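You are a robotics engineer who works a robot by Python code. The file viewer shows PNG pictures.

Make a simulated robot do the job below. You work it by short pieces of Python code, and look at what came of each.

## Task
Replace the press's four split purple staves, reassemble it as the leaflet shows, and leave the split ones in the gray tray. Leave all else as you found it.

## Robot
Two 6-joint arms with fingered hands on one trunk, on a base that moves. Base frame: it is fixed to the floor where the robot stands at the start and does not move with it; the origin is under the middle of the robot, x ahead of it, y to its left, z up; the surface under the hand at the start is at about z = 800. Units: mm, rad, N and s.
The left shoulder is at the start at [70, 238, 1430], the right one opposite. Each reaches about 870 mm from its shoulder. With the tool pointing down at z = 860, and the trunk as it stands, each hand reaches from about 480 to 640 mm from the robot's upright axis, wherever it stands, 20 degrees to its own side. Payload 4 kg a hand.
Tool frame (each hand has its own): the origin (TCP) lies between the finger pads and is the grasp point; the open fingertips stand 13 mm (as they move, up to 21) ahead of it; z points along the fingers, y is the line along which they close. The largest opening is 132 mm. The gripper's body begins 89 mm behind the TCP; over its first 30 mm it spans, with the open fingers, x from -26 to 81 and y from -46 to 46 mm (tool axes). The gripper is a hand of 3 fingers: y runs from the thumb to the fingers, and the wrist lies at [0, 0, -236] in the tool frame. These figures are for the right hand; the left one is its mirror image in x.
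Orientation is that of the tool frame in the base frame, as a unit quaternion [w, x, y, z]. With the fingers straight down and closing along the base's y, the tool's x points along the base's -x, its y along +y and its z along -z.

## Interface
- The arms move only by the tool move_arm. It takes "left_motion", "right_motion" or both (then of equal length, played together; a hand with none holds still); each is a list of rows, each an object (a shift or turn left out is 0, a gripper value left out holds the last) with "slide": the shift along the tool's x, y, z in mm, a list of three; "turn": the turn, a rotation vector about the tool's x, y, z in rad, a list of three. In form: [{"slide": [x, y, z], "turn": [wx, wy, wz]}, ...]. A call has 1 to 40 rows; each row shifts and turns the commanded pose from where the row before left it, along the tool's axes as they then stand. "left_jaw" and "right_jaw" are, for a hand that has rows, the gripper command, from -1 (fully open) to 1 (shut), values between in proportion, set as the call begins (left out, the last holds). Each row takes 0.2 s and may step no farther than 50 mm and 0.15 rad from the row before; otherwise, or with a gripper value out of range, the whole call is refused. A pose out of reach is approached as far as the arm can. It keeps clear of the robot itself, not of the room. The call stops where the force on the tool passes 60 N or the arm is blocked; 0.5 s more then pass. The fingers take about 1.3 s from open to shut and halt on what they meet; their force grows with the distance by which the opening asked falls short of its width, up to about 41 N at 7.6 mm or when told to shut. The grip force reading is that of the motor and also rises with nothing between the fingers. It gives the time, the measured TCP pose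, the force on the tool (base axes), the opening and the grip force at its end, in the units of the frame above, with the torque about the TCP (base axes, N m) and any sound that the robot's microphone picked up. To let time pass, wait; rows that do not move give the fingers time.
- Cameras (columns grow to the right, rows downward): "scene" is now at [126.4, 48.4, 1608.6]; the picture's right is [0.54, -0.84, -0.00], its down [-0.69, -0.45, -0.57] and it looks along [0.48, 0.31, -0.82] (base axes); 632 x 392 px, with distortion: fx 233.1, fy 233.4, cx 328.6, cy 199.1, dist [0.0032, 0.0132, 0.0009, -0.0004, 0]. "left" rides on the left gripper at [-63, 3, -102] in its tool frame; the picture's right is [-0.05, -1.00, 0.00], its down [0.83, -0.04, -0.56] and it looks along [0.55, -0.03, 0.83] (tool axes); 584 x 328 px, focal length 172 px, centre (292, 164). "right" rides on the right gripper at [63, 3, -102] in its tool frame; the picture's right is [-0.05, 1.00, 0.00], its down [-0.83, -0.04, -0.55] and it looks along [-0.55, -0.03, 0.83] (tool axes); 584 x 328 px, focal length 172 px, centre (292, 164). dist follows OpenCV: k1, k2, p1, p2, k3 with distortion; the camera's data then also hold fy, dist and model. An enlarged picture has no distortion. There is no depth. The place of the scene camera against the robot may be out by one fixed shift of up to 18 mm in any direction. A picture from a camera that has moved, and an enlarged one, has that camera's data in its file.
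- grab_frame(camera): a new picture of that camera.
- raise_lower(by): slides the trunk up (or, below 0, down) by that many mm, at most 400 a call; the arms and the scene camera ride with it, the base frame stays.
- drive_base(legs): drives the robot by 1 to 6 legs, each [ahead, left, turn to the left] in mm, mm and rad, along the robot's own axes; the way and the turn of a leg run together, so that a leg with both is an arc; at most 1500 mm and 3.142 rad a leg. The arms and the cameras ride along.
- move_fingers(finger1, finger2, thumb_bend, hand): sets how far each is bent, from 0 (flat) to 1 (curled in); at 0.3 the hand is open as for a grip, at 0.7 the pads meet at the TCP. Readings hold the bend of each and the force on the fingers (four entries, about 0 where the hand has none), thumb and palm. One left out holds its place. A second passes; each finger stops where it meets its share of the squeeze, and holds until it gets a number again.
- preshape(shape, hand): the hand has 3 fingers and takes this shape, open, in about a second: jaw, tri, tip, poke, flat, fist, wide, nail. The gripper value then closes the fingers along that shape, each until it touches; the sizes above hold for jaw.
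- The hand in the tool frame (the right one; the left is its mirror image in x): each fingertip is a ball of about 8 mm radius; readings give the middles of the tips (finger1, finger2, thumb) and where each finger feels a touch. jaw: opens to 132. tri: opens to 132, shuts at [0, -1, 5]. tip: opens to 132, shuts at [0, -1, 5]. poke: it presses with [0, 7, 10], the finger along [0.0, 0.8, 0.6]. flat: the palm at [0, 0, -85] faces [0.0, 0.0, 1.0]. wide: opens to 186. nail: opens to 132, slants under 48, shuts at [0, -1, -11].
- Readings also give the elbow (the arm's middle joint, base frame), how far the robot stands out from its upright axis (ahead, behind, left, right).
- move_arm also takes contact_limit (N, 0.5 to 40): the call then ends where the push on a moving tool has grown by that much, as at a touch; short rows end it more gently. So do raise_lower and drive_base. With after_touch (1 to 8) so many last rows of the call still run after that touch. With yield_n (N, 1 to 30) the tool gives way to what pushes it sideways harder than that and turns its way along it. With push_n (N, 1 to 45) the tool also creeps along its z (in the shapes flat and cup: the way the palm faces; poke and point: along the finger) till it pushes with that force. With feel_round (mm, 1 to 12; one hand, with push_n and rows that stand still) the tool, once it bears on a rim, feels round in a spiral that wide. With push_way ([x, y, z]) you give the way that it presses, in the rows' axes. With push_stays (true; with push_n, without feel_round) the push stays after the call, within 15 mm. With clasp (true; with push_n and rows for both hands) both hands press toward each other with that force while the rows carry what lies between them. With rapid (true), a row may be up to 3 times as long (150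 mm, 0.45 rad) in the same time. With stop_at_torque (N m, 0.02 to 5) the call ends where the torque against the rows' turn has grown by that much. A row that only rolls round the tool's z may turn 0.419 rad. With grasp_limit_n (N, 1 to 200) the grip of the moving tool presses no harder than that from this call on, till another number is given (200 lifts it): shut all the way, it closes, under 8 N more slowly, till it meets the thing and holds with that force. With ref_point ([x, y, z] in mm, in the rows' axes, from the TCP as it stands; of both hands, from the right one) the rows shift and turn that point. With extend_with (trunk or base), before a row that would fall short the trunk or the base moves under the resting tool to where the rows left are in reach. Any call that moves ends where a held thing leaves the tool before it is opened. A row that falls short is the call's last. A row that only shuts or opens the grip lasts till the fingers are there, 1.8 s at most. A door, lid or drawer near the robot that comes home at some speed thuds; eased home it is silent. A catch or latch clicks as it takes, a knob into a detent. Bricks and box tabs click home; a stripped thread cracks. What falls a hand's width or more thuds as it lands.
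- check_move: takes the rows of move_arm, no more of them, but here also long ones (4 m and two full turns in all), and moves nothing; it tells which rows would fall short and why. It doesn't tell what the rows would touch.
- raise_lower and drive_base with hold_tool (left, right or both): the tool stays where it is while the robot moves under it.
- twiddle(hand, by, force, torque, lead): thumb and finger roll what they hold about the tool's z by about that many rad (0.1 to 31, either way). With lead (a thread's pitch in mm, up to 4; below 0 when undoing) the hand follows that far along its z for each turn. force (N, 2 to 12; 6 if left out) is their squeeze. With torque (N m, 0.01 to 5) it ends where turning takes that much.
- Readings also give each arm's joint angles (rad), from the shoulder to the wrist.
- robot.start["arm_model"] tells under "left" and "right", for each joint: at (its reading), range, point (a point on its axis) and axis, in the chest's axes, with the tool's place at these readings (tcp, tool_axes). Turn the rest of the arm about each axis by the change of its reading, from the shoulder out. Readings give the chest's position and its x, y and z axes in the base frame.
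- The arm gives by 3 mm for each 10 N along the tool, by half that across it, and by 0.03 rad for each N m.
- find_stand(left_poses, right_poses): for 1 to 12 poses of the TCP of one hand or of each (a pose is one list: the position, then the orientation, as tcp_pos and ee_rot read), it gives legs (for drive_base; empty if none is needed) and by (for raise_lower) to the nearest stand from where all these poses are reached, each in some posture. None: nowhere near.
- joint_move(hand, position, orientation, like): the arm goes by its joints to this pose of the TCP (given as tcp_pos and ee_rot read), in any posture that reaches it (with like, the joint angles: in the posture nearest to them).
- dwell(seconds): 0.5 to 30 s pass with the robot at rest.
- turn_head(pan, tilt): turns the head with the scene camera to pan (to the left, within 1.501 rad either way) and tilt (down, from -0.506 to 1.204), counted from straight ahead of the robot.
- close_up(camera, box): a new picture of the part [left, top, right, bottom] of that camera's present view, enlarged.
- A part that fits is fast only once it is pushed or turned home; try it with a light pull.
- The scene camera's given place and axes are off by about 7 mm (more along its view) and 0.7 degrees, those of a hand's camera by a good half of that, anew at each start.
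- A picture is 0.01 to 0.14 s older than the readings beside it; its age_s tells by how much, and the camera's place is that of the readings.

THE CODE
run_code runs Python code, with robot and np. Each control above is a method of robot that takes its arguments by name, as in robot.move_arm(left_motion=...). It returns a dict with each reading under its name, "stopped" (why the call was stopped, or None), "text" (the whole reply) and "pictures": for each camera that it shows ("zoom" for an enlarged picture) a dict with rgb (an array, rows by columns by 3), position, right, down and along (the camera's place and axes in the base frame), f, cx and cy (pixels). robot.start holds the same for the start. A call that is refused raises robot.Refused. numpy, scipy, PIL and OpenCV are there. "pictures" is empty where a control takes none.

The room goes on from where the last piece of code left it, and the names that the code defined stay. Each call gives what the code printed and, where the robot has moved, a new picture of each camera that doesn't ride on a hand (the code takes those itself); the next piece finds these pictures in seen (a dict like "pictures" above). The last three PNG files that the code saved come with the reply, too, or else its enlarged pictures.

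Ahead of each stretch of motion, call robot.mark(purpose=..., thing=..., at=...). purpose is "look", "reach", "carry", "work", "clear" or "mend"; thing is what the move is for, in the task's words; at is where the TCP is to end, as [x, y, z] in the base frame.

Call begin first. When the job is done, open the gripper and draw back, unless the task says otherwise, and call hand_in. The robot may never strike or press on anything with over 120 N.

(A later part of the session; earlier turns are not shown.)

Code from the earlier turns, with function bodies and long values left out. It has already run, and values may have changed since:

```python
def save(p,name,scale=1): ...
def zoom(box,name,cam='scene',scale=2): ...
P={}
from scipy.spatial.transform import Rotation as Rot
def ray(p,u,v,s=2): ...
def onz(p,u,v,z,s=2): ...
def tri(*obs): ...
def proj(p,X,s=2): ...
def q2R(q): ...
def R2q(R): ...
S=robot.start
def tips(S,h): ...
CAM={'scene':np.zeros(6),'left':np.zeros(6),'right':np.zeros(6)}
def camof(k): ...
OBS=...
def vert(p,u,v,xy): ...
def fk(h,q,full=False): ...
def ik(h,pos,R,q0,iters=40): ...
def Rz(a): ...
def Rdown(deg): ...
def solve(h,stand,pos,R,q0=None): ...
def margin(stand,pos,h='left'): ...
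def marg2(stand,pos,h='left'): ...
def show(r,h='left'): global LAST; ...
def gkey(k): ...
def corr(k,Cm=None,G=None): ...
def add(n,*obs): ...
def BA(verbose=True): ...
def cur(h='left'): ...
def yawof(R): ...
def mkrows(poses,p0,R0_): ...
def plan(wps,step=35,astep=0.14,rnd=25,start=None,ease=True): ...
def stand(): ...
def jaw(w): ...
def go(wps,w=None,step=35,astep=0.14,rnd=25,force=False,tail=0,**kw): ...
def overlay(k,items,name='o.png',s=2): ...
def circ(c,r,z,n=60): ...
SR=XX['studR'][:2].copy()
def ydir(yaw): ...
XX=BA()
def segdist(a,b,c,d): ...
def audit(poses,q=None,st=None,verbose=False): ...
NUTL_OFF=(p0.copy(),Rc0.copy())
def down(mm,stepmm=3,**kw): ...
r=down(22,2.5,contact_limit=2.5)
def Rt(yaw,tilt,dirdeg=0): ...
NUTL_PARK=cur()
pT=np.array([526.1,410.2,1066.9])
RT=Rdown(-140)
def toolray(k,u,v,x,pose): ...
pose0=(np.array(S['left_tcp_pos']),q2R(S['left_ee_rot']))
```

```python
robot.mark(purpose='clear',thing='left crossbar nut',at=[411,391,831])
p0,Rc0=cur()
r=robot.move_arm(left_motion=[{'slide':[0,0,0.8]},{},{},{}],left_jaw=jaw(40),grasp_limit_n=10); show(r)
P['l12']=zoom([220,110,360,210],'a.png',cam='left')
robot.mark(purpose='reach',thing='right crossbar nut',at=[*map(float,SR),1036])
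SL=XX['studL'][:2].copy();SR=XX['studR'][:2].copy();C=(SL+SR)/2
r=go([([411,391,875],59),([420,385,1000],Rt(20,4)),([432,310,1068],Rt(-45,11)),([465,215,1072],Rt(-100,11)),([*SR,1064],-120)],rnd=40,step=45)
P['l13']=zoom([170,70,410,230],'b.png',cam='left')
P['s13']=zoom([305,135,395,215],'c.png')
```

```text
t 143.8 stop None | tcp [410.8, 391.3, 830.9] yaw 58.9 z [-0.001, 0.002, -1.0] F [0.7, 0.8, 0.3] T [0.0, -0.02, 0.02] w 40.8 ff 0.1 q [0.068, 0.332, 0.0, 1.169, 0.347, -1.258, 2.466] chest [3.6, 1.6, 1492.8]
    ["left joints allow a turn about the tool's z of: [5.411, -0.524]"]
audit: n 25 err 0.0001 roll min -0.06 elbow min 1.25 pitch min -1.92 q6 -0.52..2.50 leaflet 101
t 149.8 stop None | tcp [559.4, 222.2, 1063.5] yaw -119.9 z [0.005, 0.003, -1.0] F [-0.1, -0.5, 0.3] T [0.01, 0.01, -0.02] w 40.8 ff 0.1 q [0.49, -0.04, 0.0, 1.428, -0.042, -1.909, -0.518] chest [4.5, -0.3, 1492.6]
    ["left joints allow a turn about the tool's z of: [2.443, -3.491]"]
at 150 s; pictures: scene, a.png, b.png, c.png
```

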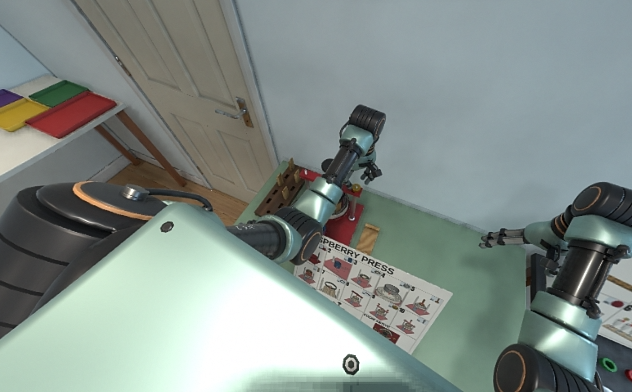

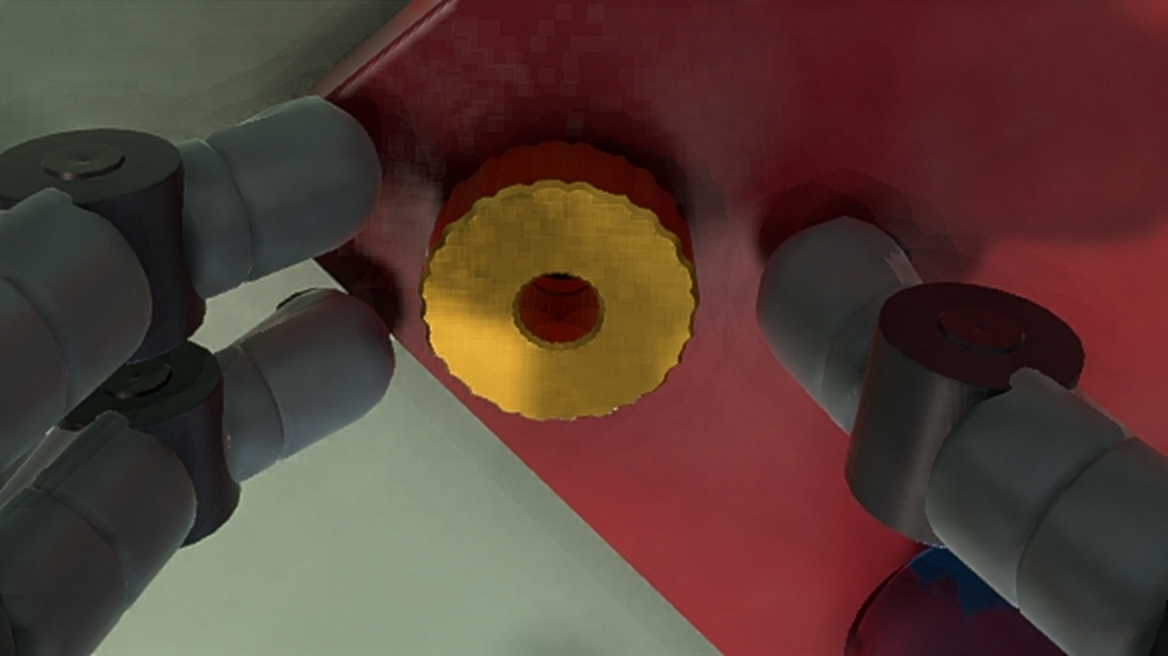

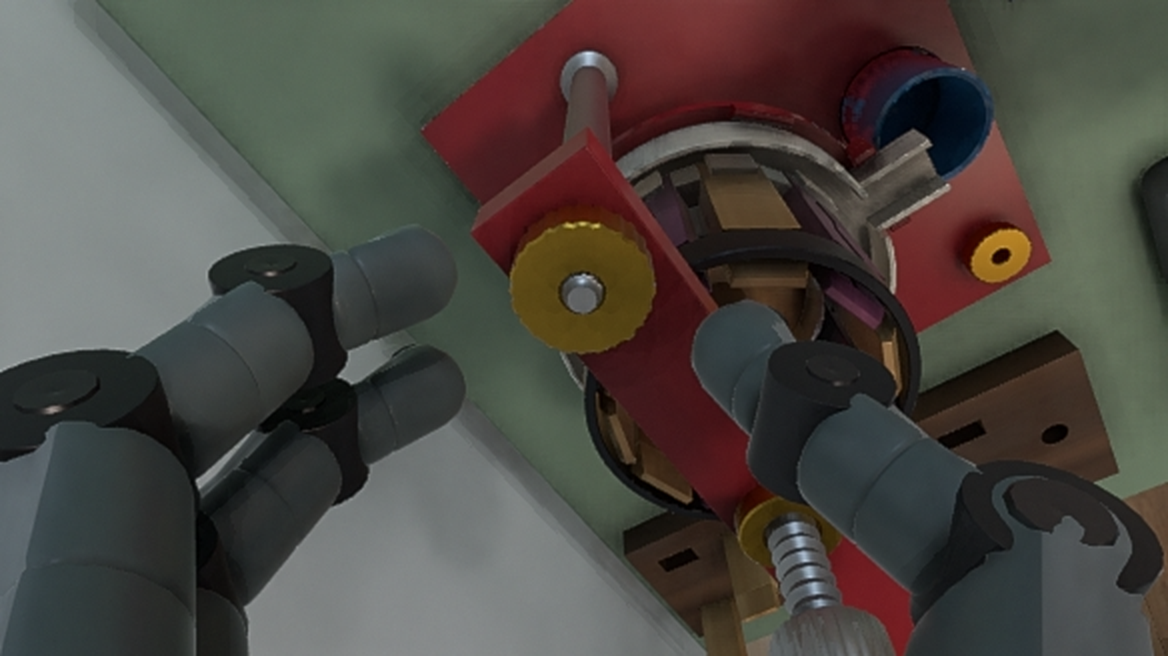

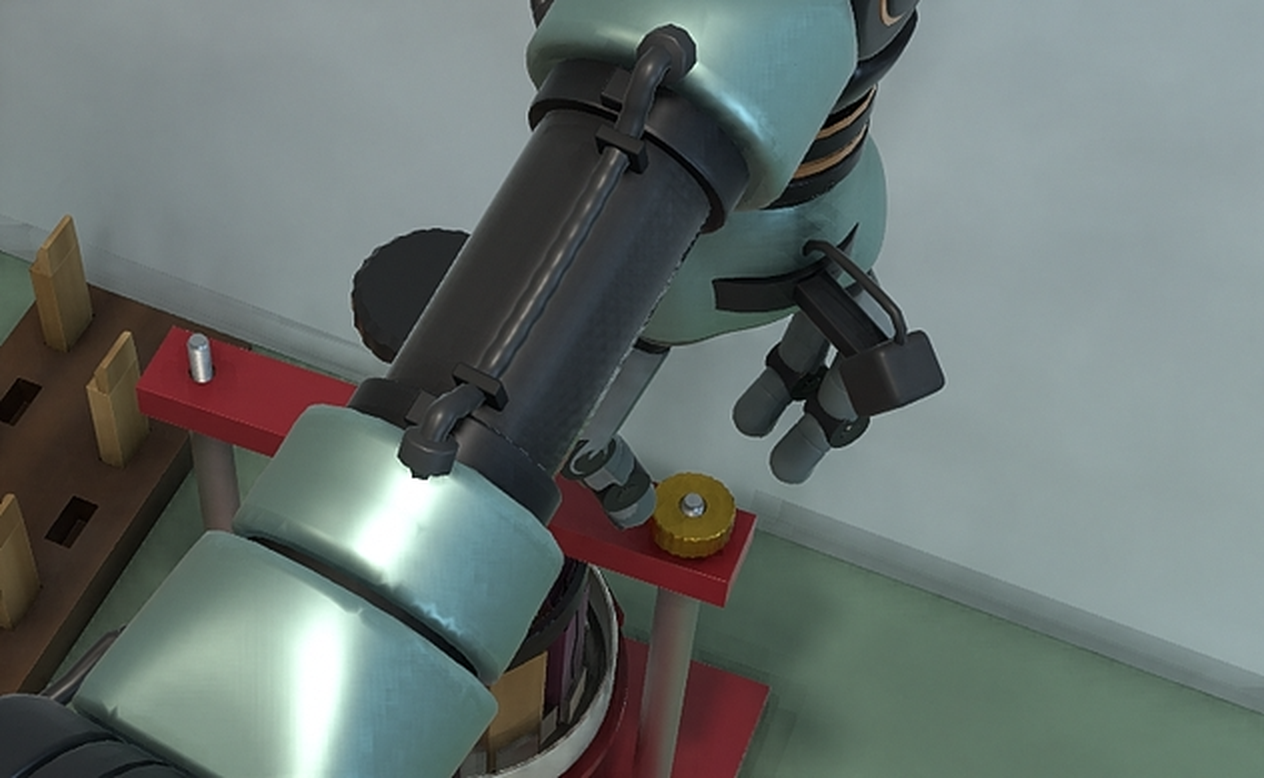

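```python
add('studR',('l13',583,296),('s13',693,501)); add('studL',('s13',198,341))
add('barNR',('l13',590,141),('s13',727,586)); add('barFR',('l13',472,231),('s13',757,515))
add('plFR',('l13',421,130),('s13',770,686)); add('plNL',('l13',1051,264)); add('rkH',('l13',1055,433)); add('rkNL',('l13',1118,473))
add('rkNR',('l11',321,117))
OBS['rkNR']=OBS['rkNR'][:-1]
XX=BA(False)
for n in ['studL','studR','barNL','barNR','barFR','barFL','plNL','plFR','rkH']: print(n,XX[n],[round(float(np.linalg.norm(proj(corr(k),XX[n])[0]-[u,v])),1) for k,u,v in OBS[n]])
print(CAM)
# hand camera in the tool frame
def camtool(k,pose):
    p=corr(k,G={}); pt,R=pose; return R.T@(p['position']-pt), R.T@np.array([p['right'],p['down'],p['along']]).T
a=[camtool('l13',cur()),camtool('l10',NUTL_PARK),camtool('l0',pose0),camtool('l9',NUTL_OFF)]
for x in a: print(x[0],np.round(x[1],4).tolist())
CT_p=np.mean([x[0] for x in a],0); CT_R=Rot.from_matrix([x[1] for x in a]).mean().as_matrix()
def tcam(k):
    q=dict(P[k]); q['position']=CT_p; q['right'],q['down'],q['along']=CT_R.T; return q
print('held nut top',onz(tcam('l9'),563,303,1.5),'at start',onz(tcam('l7'),564,296,1.0),'parked',onz(tcam('l12'),559,311,1.5))
print('stud R in tool',onz(tcam('l13'),583,296,24.3))
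```

```text
studL [ 527.72  410.77 1039.36] [1.0, 2.0, 1.5, 0.8, 0.9, 1.2, 1.4, 0.1, 1.0, 0.2]
studR [ 558.92  223.58 1039.84] [1.2, 0.3, 1.0, 1.0, 0.7, 0.7]
barNL [ 509.29  427.88 1020.48] [1.4, 0.9, 1.3, 1.4, 2.0, 0.9, 1.6, 1.2]
barNR [ 546.83  201.64 1021.69] [1.4, 1.4, 2.1, 1.9, 2.7]
barFR [ 577.51  206.79 1022.16] [0.9, 1.4, 0.3, 0.9]
barFL [ 540.44  432.87 1021.07] [0.1, 0.9, 0.6]
plNL [380.55 416.27 814.34] [2.8, 0.5, 0.7, 0.7, 0.5, 3.9]
plFR [643.45 207.77 814.09] [1.1, 0.7, 1.2, 0.8, 0.9, 1.6]
rkH [396.78 532.09 823.79] [0.7, 0.4, 1.2, 0.9, 1.0, 0.3, 1.6]
{'scene': array([-8.39,  3.07, -3.16, -0.02,  0.  ,  0.01]), 'left': array([ 2.66,  0.88,  0.76, -0.  ,  0.  , -0.  ]), 'right': array([ 1.13,  0.69, -2.94, -0.  , -0.  , -0.  ])}
[ -61.9    -0.42 -101.88] [[-0.051, 0.8308, 0.5543], [-0.9987, -0.0427, -0.0279], [0.0005, -0.555, 0.8319]]
[ -62.02   -0.22 -101.5 ] [[-0.0517, 0.8299, 0.5554], [-0.9987, -0.0421, -0.0301], [-0.0016, -0.5563, 0.831]]
[ -62.69   -1.02 -101.29] [[-0.0539, 0.8317, 0.5526], [-0.9985, -0.0459, -0.0282], [0.0019, -0.5533, 0.833]]
[ -62.6     0.92 -101.26] [[-0.0531, 0.8303, 0.5548], [-0.9986, -0.044, -0.0296], [-0.0001, -0.5556, 0.8315]]
held nut top [-0.05  0.22  1.5 ] at start [-1.22  0.15  1.  ] parked [0.97 0.62 1.5 ]
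stud R in tool [ 0.34 -1.62 24.3 ]
at 150 s; pictures: none, as the robot has not moved
```

```python
def rel(v,n=None,w=None,turn=(0,0,0),tail=0,**kw):
    v=np.array(v,float); n=n or max(1,int(np.ceil(np.linalg.norm(v)/12)))
    if w is not None: kw['left_jaw']=jaw(w)
    r=robot.move_arm(left_motion=[{'slide':[float(x) for x in v/n],'turn':[float(x)/n for x in turn]}]*n+[{}]*tail,**kw); show(r); return r
r=rel([0.3,-1.8,27.3],3)
P['l14']=zoom([220,110,360,210],'a.png',cam='left')
robot.mark(purpose='work',thing='right crossbar nut',at=[*map(float,SR),1047])
r=robot.twiddle(hand='left',by=-31,lead=-1.25); show(r)
P['l15']=zoom([220,110,360,210],'b.png',cam='left')
P['s15']=zoom([330,160,380,200],'c.png')
```

```text
t 151.4 stop None | tcp [558.5, 224.9, 1037.0] yaw -119.8 z [0.005, 0.003, -1.0] F [0.7, -0.5, -0.1] T [-0.03, -0.05, 0.03] w 40.8 ff 0.1 q [0.468, -0.033, 0.0, 1.375, -0.033, -1.833, -0.517] chest [4.2, -0.2, 1492.6]
    ["left joints allow a turn about the tool's z of: [2.443, -3.491]"]
t 226.0 stop None | tcp [560.3, 223.2, 1041.9] yaw 59.6 z [-0.015, 0.003, -1.0] F [0.3, -1.0, 0.3] T [-0.01, 0.01, 0.0] w 30.1 ff 0.1 q [0.494, -0.037, 0.0, 1.346, -0.037, -1.854, 2.616] chest [4.2, -0.3, 1492.6]
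    ['fingers rolled: -18.85', 'strokes: 7']
at 226 s; pictures: scene, a.png, b.png, c.png
```

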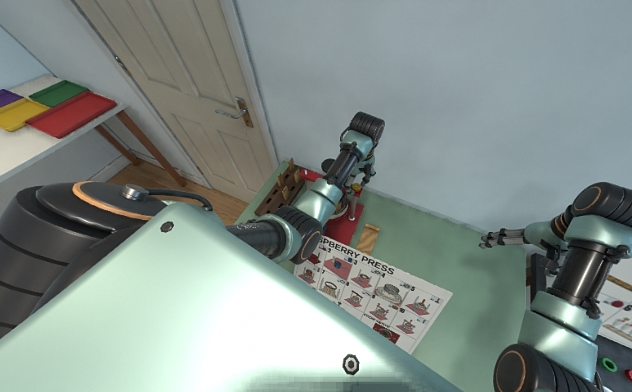

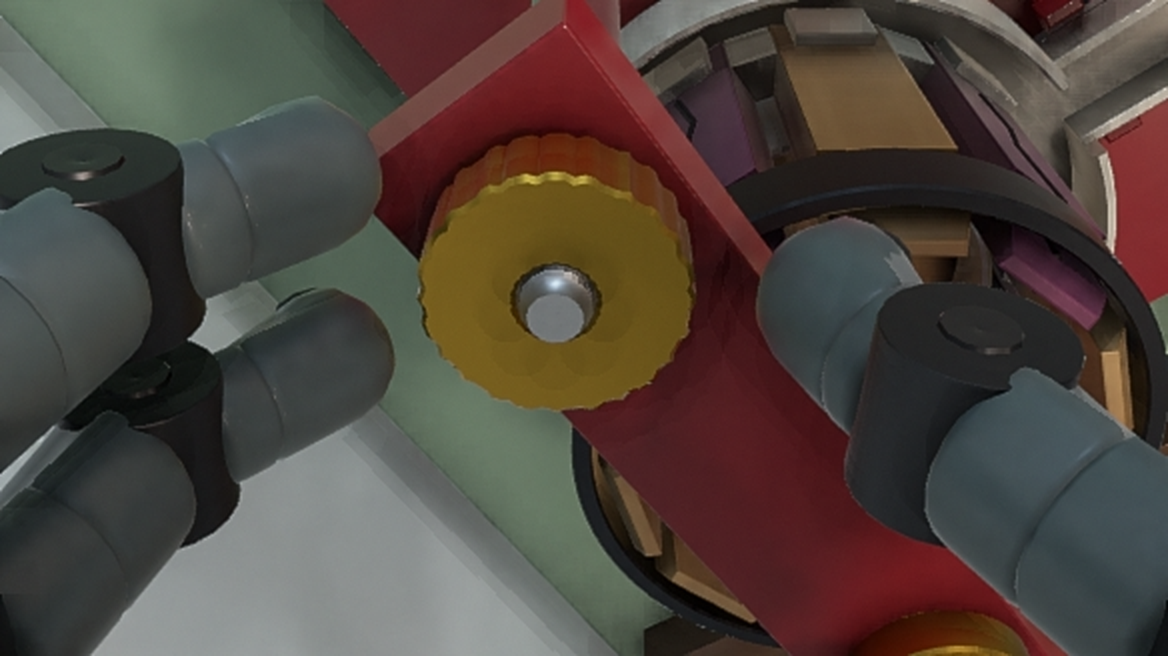

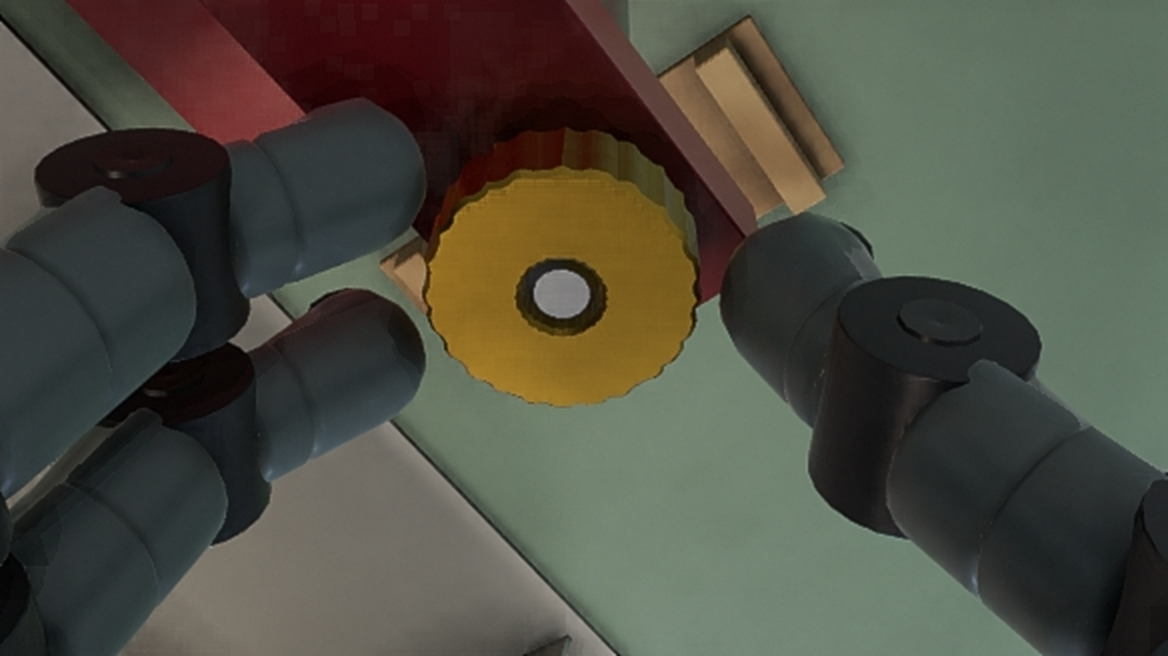

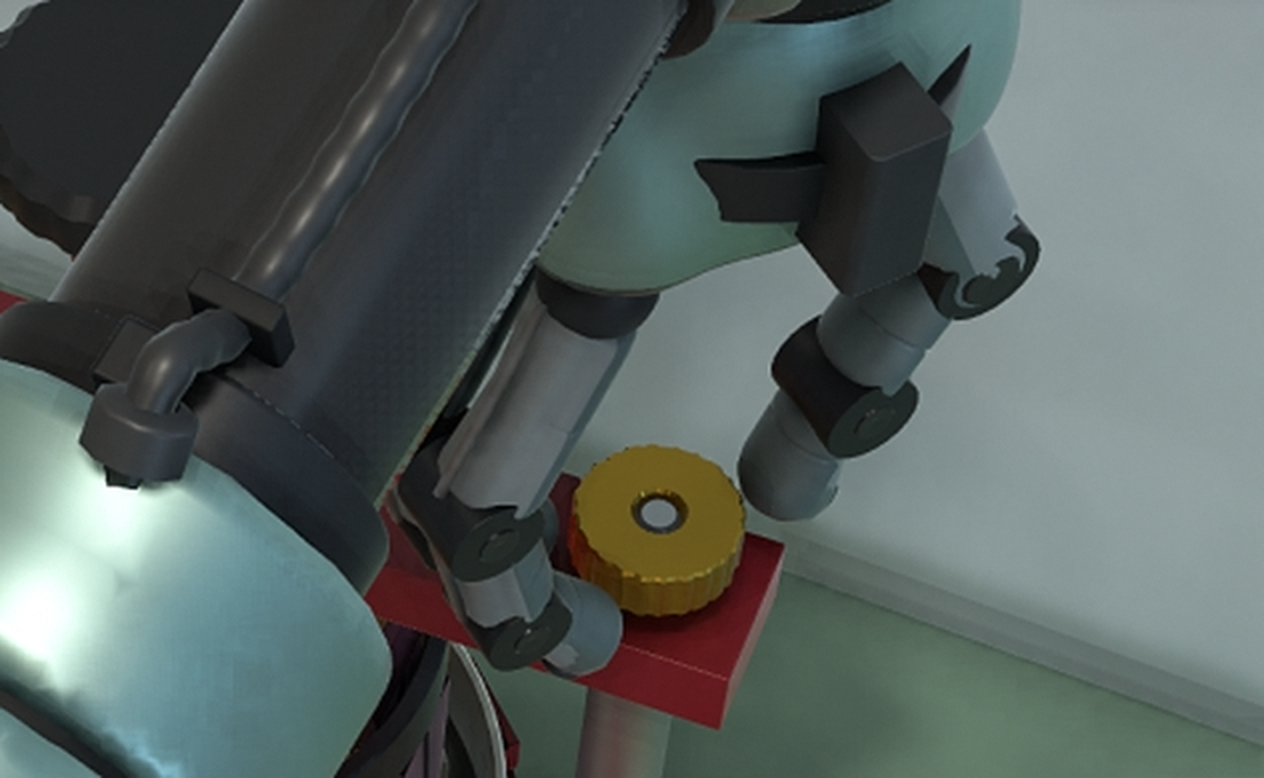

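```python
r=robot.twiddle(hand='left',by=-18.85,lead=-1.25); show(r)
P['l16']=zoom([220,110,360,210],'b.png',cam='left')
P['s16']=zoom([330,160,380,200],'c.png')
```

```text
t 282.8 stop it has come off its thread and is still held | tcp [560.8, 223.8, 1049.1] yaw 59.5 z [-0.021, -0.007, -1.0] F [0.8, -0.5, -0.2] T [-0.03, -0.02, -0.02] w 21.2 ff 9.0 q [0.499, -0.03, 0.0, 1.361, -0.019, -1.878, 2.62] chest [4.6, -0.2, 1492.6]
    ['fingers rolled: -12.566', 'strokes: 5', 'stopped: it has come off its thread and is still held']
at 283 s; pictures: scene, b.png, c.png
```

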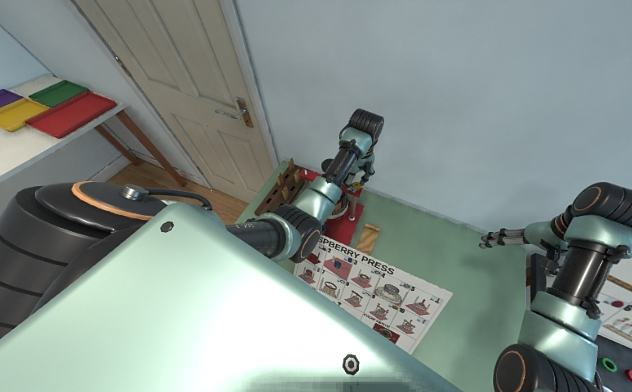

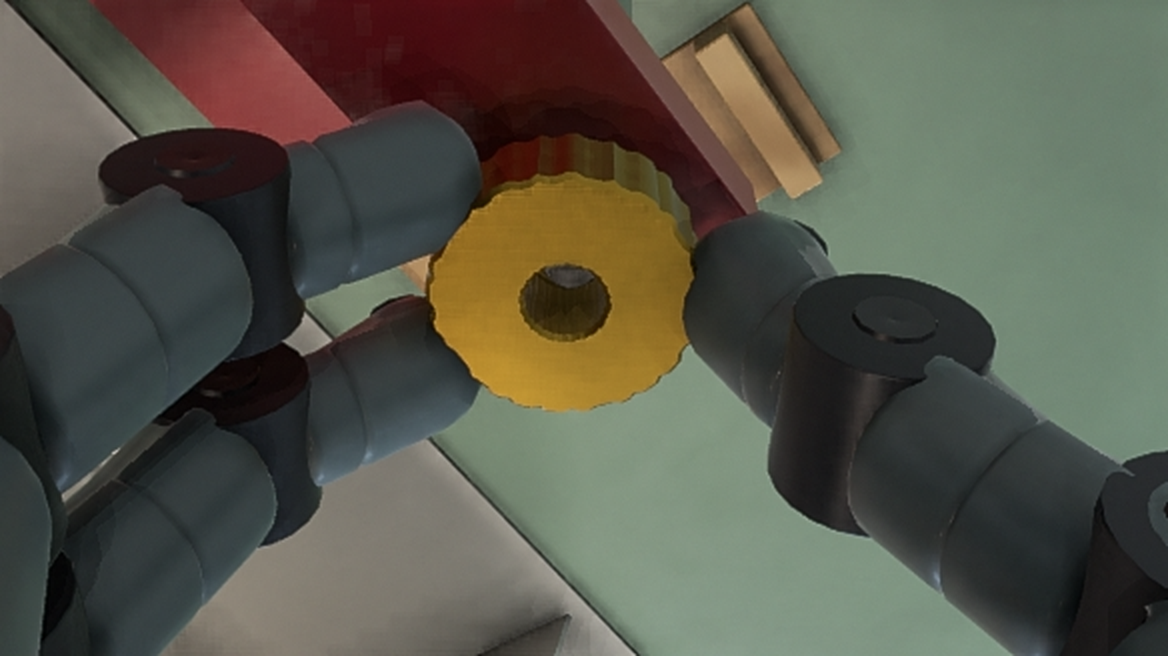

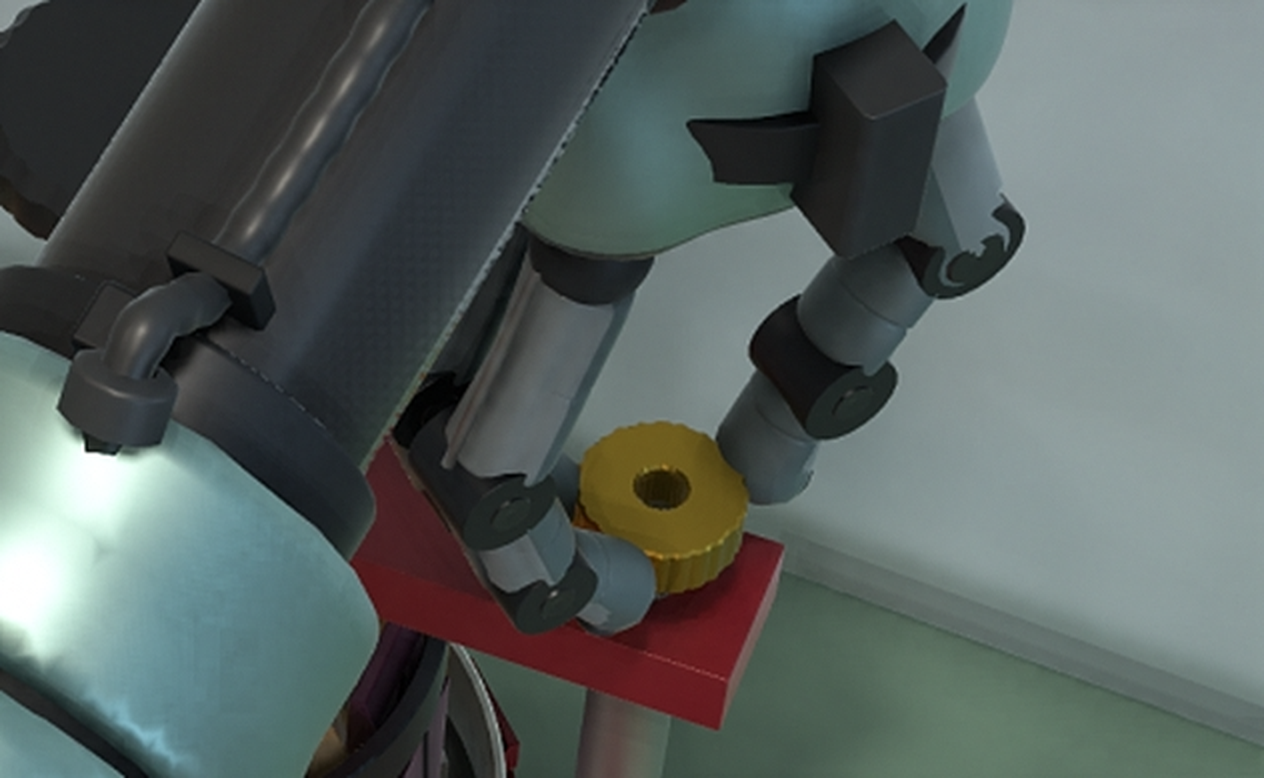

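```python
p0,Rc0=cur(); NUTR_OFF=(p0.copy(),Rc0.copy())
NPR=np.array([348.,444.])
wps=[(p0+[0,0,22],Rc0),([530,215,1073],Rt(59,3)),([465,215,1072],Rt(59,11)),([432,310,1068],Rt(45,11)),([385,420,990],Rt(20,5)),([*NPR,880],10),([*NPR,832],10)]
poses,rows=plan(wps,45,0.14,30); audit(poses)
print(robot.check_move(left_motion=rows)['text'])
```

```text
audit: n 13 err 0.0001 roll min -0.07 elbow min 1.27 pitch min -1.94 q6 1.59..2.62 leaflet 100
every row is in reach
left fingertips at the last pose, as now bent (base frame): [[356.0, 463.0, 826.0], [332.0, 459.0, 826.0], [351.0, 424.0, 827.0]]
at 283 s; pictures: scene
```

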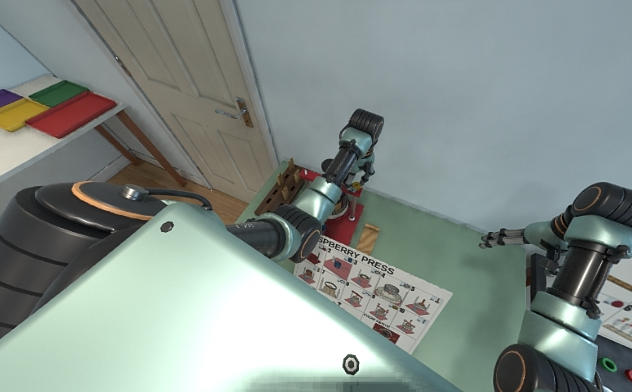

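```python
def go(wps,w=None,step=35,astep=0.14,rnd=25,force=False,tail=0,pre=None,post=None,start=None,**kw):
    """pre: straight poses first (one row each); post: straight poses after"""
    st=start if start is not None else cur(); poses=[]
    for p,R in (pre or []): poses.append((np.array(p,float),Rdown(R) if np.isscalar(R) else R))
    if wps: poses+=plan(wps,step,astep,rnd,start=poses[-1] if poses else st)[0]
    for p,R in (post or []): poses.append((np.array(p,float),Rdown(R) if np.isscalar(R) else R))
    rows=mkrows(poses,*st)
    ok=audit(poses)
    if not ok and not force: raise RuntimeError('audit failed')
    rows+= [{} for _ in range(tail)]
    if w is not None: kw['left_jaw']=jaw(w)
    for i in range(0,len(rows),40):
        r=robot.move_arm(left_motion=rows[i:i+40],**kw); show(r)
        if r['stopped']: break
    return r
robot.mark(purpose='carry',thing='right crossbar nut',at=[348,444,820])
r=go(wps,step=45,rnd=30,pre=[(p0+[0,0,6],Rc0),(p0+[0,0,14],Rc0)],grasp_limit_n=14)
P['l17']=zoom([170,70,410,230],'b.png',cam='left')
r=down(18,2.0,contact_limit=2.5)
P['l18']=zoom([220,110,360,210],'c.png',cam='left')
```

```text
audit: n 15 err 0.0001 roll min -0.07 elbow min 1.27 pitch min -1.94 q6 1.59..2.62 leaflet 100
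t 286.3 stop None | tcp [346.6, 441.7, 832.0] yaw 10.1 z [0.002, -0.002, -1.0] F [-0.3, -0.5, 0.2] T [0.04, -0.02, 0.01] w 20.2 ff 14.1 q [-0.129, 0.49, 0.0, 1.297, 0.525, -1.197, 1.609] chest [2.5, -0.0, 1492.3]
    ["left joints allow a turn about the tool's z of: [4.538, -1.396]"]
t 288.7 stop stopped in row 9 (left hand): the force on the tool changed by as much as was asked; the commanded pose now lies on the row's line, as far along as the tool got | tcp [347.9, 443.0, 817.5] yaw 10.1 z [0.004, 0.0, -1.0] F [-0.1, 0.5, 1.1] T [0.0, 0.03, 0.01] w 20.8 ff 13.7 q [-0.098, 0.463, 0.0, 1.218, 0.506, -1.154, 1.578] chest [3.8, 1.7, 1491.7]
    ["left joints allow a turn about the tool's z of: [4.538, -1.396]", "stopped in row 9 (left hand): the force on the tool changed by as much as was asked; the commanded pose now lies on the row's line, as far along as the tool got"]
at 289 s; pictures: scene, b.png, c.png
```

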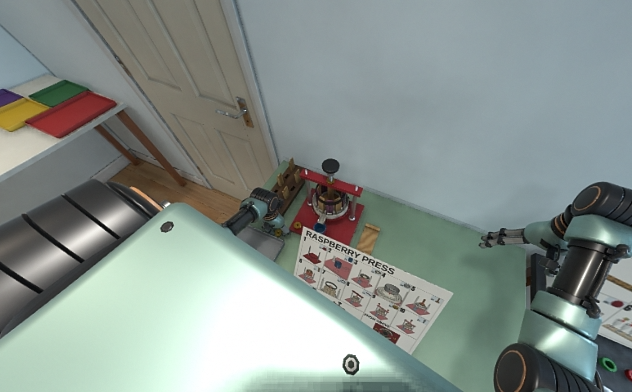

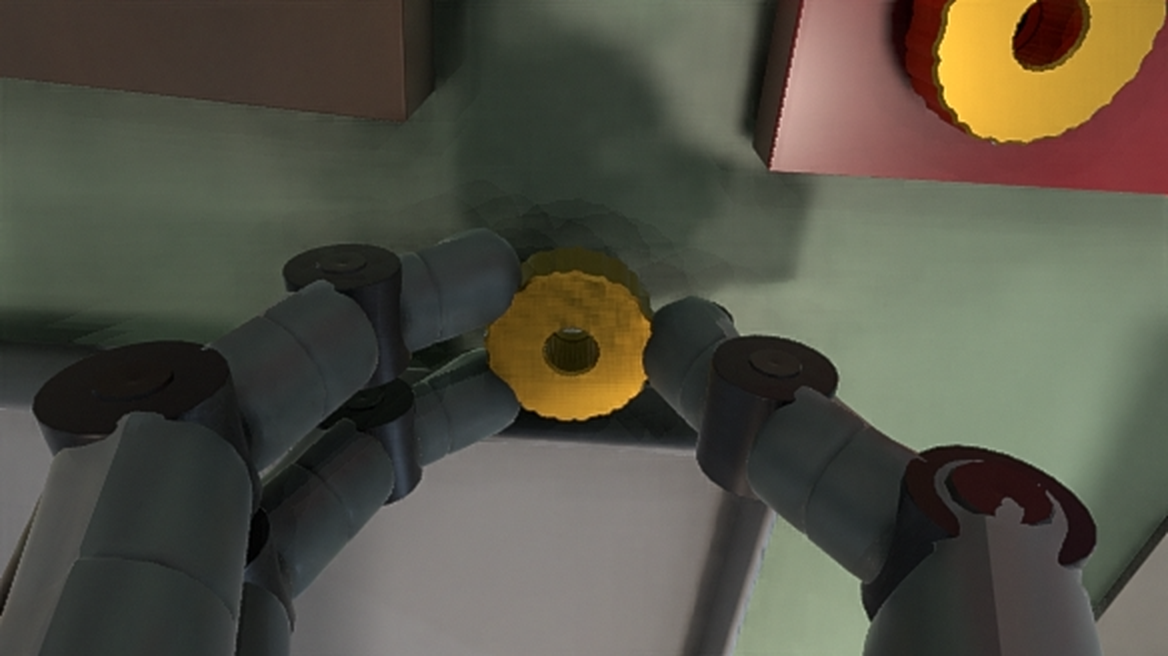

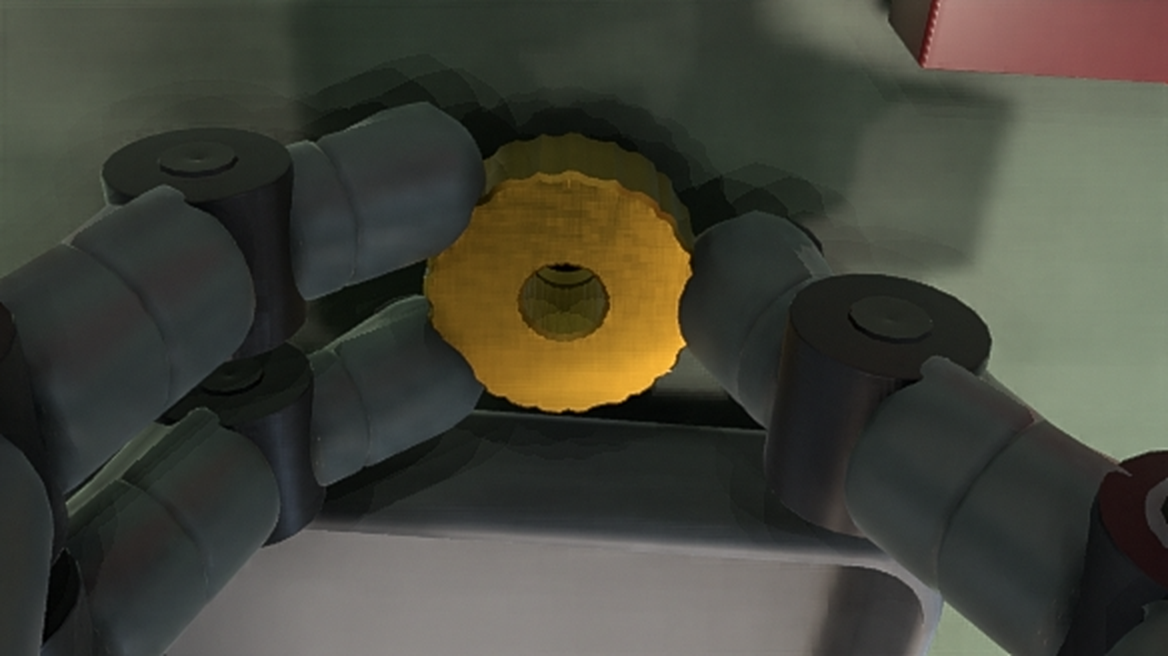

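```python
P['s19']=zoom([295,150,375,225],'a.png')
robot.mark(purpose='clear',thing='right crossbar nut',at=[348,443,818])
r=rel([0,0,0],1,w=36,tail=3); NUTR_PARK=cur()
P['l19']=zoom([220,110,360,210],'b.png',cam='left')
SL=XX['studL'][:2].copy();SR=XX['studR'][:2].copy();C=(SL+SR)/2
TH=np.degrees(np.arctan2((SR-SL)[0],(SL-SR)[1]));EX=np.array([np.cos(np.radians(TH)),np.sin(np.radians(TH))]);EY=np.array([-EX[1],EX[0]])
RB=Rt(TH-90,10,TH+90); print(TH,RB[:,2])
tipc=np.array([*(C-46*EY),1013.0]); GB=tipc-5*RB[:,2]
robot.mark(purpose='reach',thing='crossbar',at=[float(x) for x in GB])
pre_=GB-42*RB[:,2]+np.r_[-6*EY,0]
r=go([([348,443,880],10),([385,400,990],Rt(-15,5)),([432,290,1062],Rt(-60,11)),([480,240,1062],Rt(TH-90,10,50)),(pre_,RB)],w=50,step=45,rnd=30,pre=[(NUTR_PARK[0]+[0,0,12],NUTR_PARK[1])])
P['l20']=zoom([140,50,440,270],'c.png',cam='left')
```

```text
t 290.5 stop None | tcp [347.9, 443.0, 817.3] yaw 10.1 z [0.006, 0.001, -1.0] F [0.8, -0.6, -0.2] T [0.0, 0.02, -0.02] w 34.8 ff 0.0 q [-0.098, 0.463, 0.0, 1.216, 0.506, -1.152, 1.578] chest [3.8, 1.7, 1491.7]
    ["left joints allow a turn about the tool's z of: [4.538, -1.396]"]
9.464202801564234 [-0.03  0.17 -0.98]
audit: n 17 err 0.0001 roll min -0.09 elbow min 1.27 pitch min -1.92 q6 0.09..1.70 leaflet 90
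t 295.1 stop None | tcp [556.1, 257.4, 1057.6] yaw -80.3 z [-0.036, 0.171, -0.985] F [0.4, 0.3, -0.7] T [0.01, 0.03, 0.04] w 49.0 ff 0.1 q [0.501, -0.051, 0.0, 1.372, -0.227, -1.902, 0.122] chest [4.4, 1.1, 1492.0]
    ["left joints allow a turn about the tool's z of: [3.142, -2.793]"]
at 295 s; pictures: scene, a.png, b.png, c.png
```

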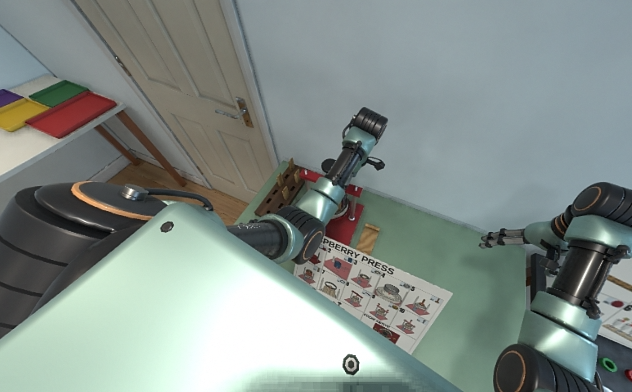

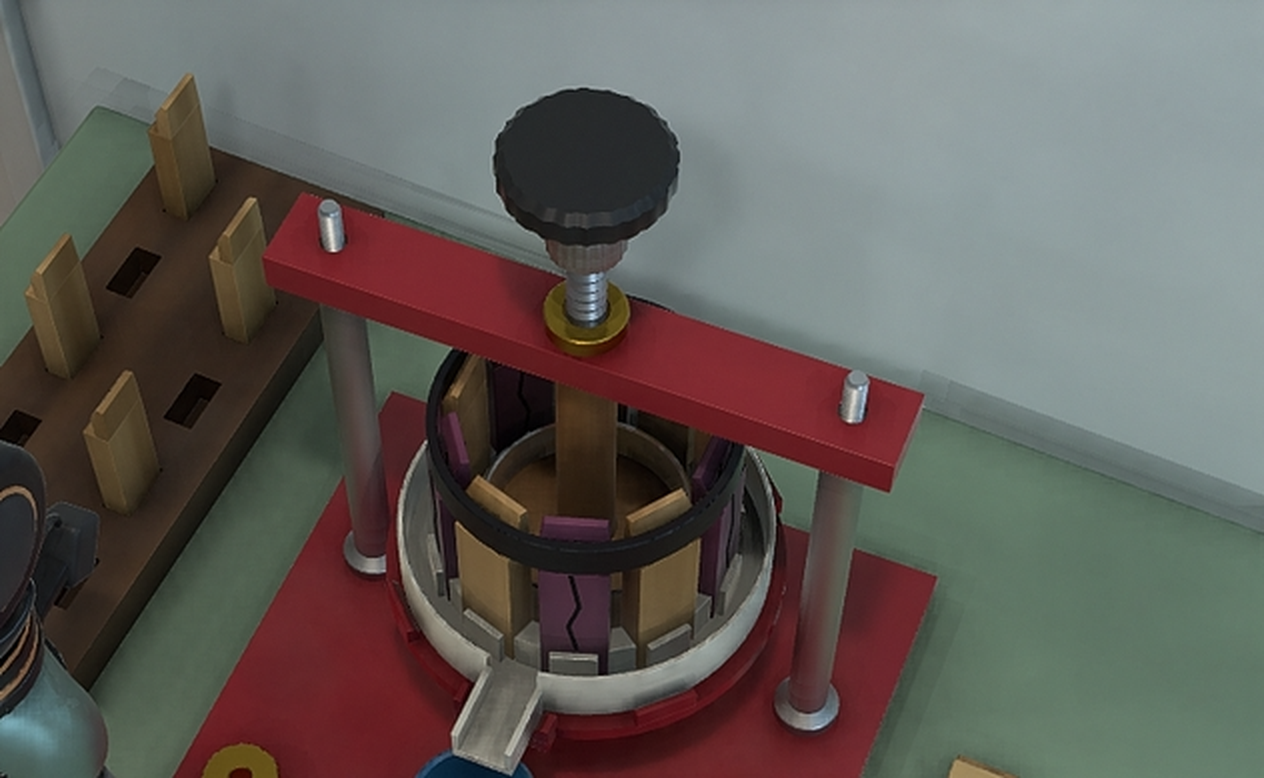

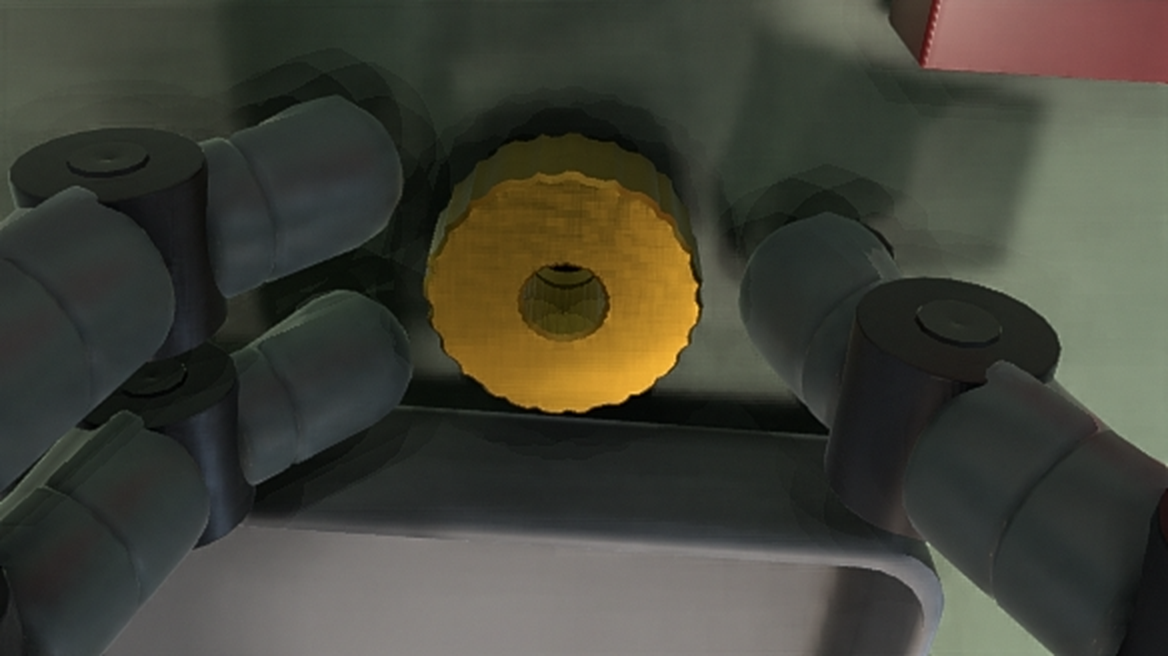

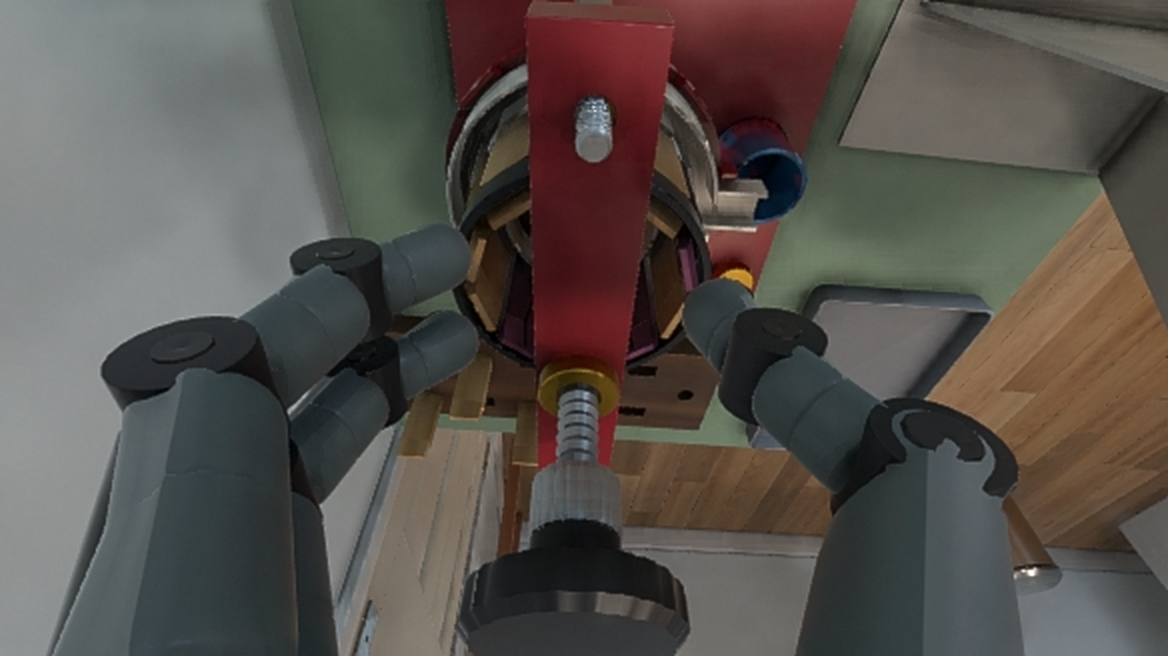

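```python
def wcam(k,pose):
    q=dict(P[k]); p,R=pose; q['position']=p+R@CT_p; q['right'],q['down'],q['along']=(R@CT_R).T; return q
pose=cur(); w=wcam('l20',pose)
a=onz(w,526,15,1021);b=onz(w,672,25,1021);st_=onz(w,593,148,1039.5); bush=onz(w,578,394,1027)
print(a,b,(a+b)/2,st_,bush,'|',(((a+b)/2)[:2]-C)@EX,(st_[:2]-C)@EX,(bush[:2]-C)@EX,(st_[:2]-C)@EY)
off=np.mean([(((a+b)/2)[:2]-C)@EX,(st_[:2]-C)@EX,(bush[:2]-C)@EX]); print(off)
GB2=GB+np.r_[EX*(off+0.5),0]
r=go([(GB2-20*RB[:,2]+np.r_[-2*EY,0],RB),(GB2,RB)],step=14,contact_limit=5)
P['l21']=zoom([170,70,410,230],'a.png',cam='left')
```

```text
[ 577.87  207.2  1021.  ] [ 547.15  202.15 1021.  ] [ 562.51  204.68 1021.  ] [ 559.44  224.28 1039.5 ] [ 543.31  318.7  1027.  ] | 0.42989802259983234 0.621264345476777 0.239122532989094 -94.28410706170082
0.43009496702190114
audit: n 5 err 0.0000 roll min -0.04 elbow min 1.29 pitch min -1.88 q6 0.13..0.13 leaflet 147
t 297.8 stop None | tcp [549.9, 271.4, 1018.2] yaw -80.9 z [-0.03, 0.177, -0.984] F [0.4, -0.2, 0.4] T [0.03, -0.01, 0.0] w 49.0 ff 0.0 q [0.454, -0.019, 0.0, 1.321, -0.199, -1.798, 0.127] chest [4.4, 1.2, 1492.0]
    ["left joints allow a turn about the tool's z of: [3.142, -2.793]"]
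at 298 s; pictures: scene, a.png
```

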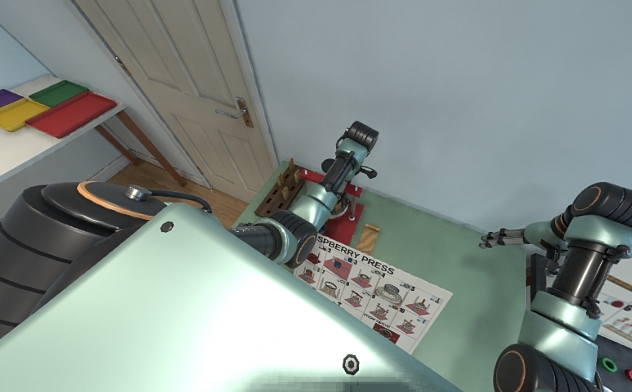

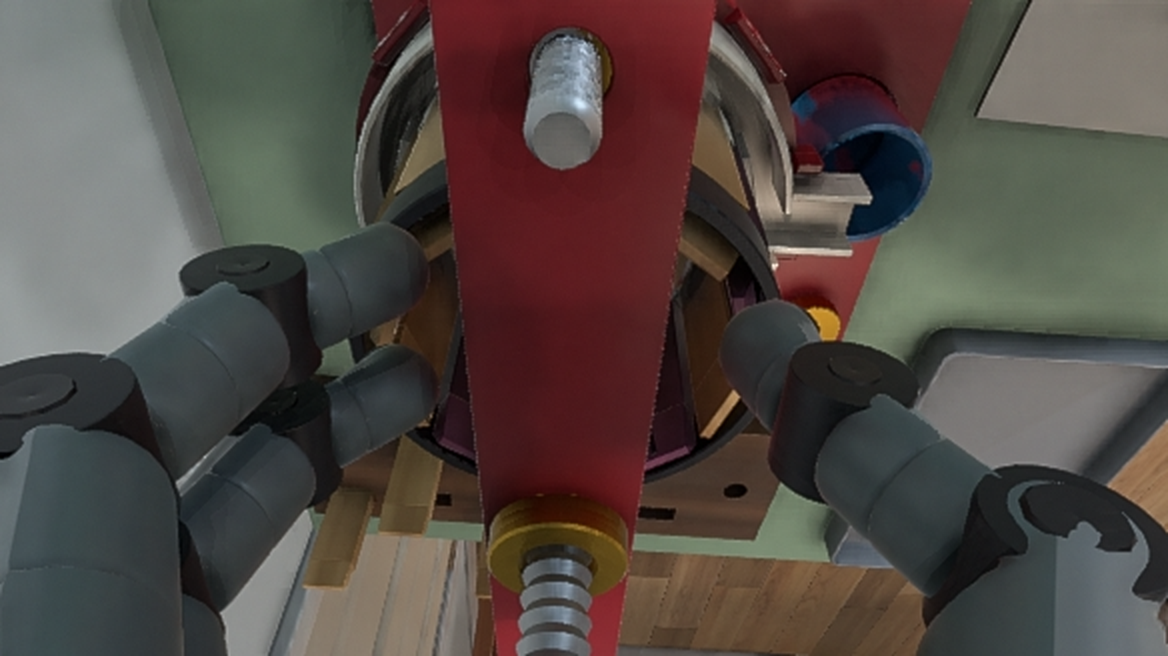

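```python
r=robot.move_arm(left_motion=[{'slide':[0,1.8,0]},{},{},{},{},{}],left_jaw=1,grasp_limit_n=200); show(r); print(r['left_fingertips'],r['left_finger forces'],r.get('left_mean force'))
BAR_GRIP=cur()
P['l22']=zoom([170,20,410,230],'a.png',cam='left')
robot.mark(purpose='carry',thing='crossbar',at=[541,128,820])
def wmove(v,n=None,tail=0,**kw):
    return rel(cur()[1].T@np.array(v,float),n,tail=tail,**kw)
r=wmove([0,0,5],2,tail=3); print(r['left_fingertips'],r.get('left_mean force'))
P['l23']=zoom([170,20,410,230],'b.png',cam='left')
P['s23']=zoom([295,135,385,215],'c.png')
```

```text
t 300.0 stop None | tcp [551.6, 272.1, 1016.5] yaw -80.9 z [-0.029, 0.174, -0.984] F [-1.6, -0.1, 0.3] T [0.02, 0.01, 0.0] w 26.8 ff 41.0 q [0.461, -0.017, 0.0, 1.307, -0.195, -1.792, 0.127] chest [4.6, 1.3, 1491.9]
    ["left joints allow a turn about the tool's z of: [3.142, -2.793]"]
[[-11.1, 22.0, 4.9], [11.4, 21.9, 5.1], [0.0, -19.9, 2.9]] [19.5, 18.7, 0.0, 0.1, 40.0, 0.0] [-0.39, -0.13, 0.07]
t 301.0 stop None | tcp [551.3, 272.5, 1020.9] yaw -80.9 z [-0.028, 0.173, -0.985] F [-0.3, -0.8, -4.8] T [-0.1, -0.01, -0.03] w 26.8 ff 41.0 q [0.461, -0.016, 0.0, 1.321, -0.194, -1.805, 0.124] chest [4.7, 1.5, 1492.0]
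    ["left joints allow a turn about the tool's z of: [3.142, -2.793]"]
[[-11.1, 22.0, 4.9], [11.4, 21.9, 5.1], [0.0, -19.9, 2.9]] [-1.51, 0.23, -4.63]
at 301 s; pictures: scene, a.png, b.png, c.png
```

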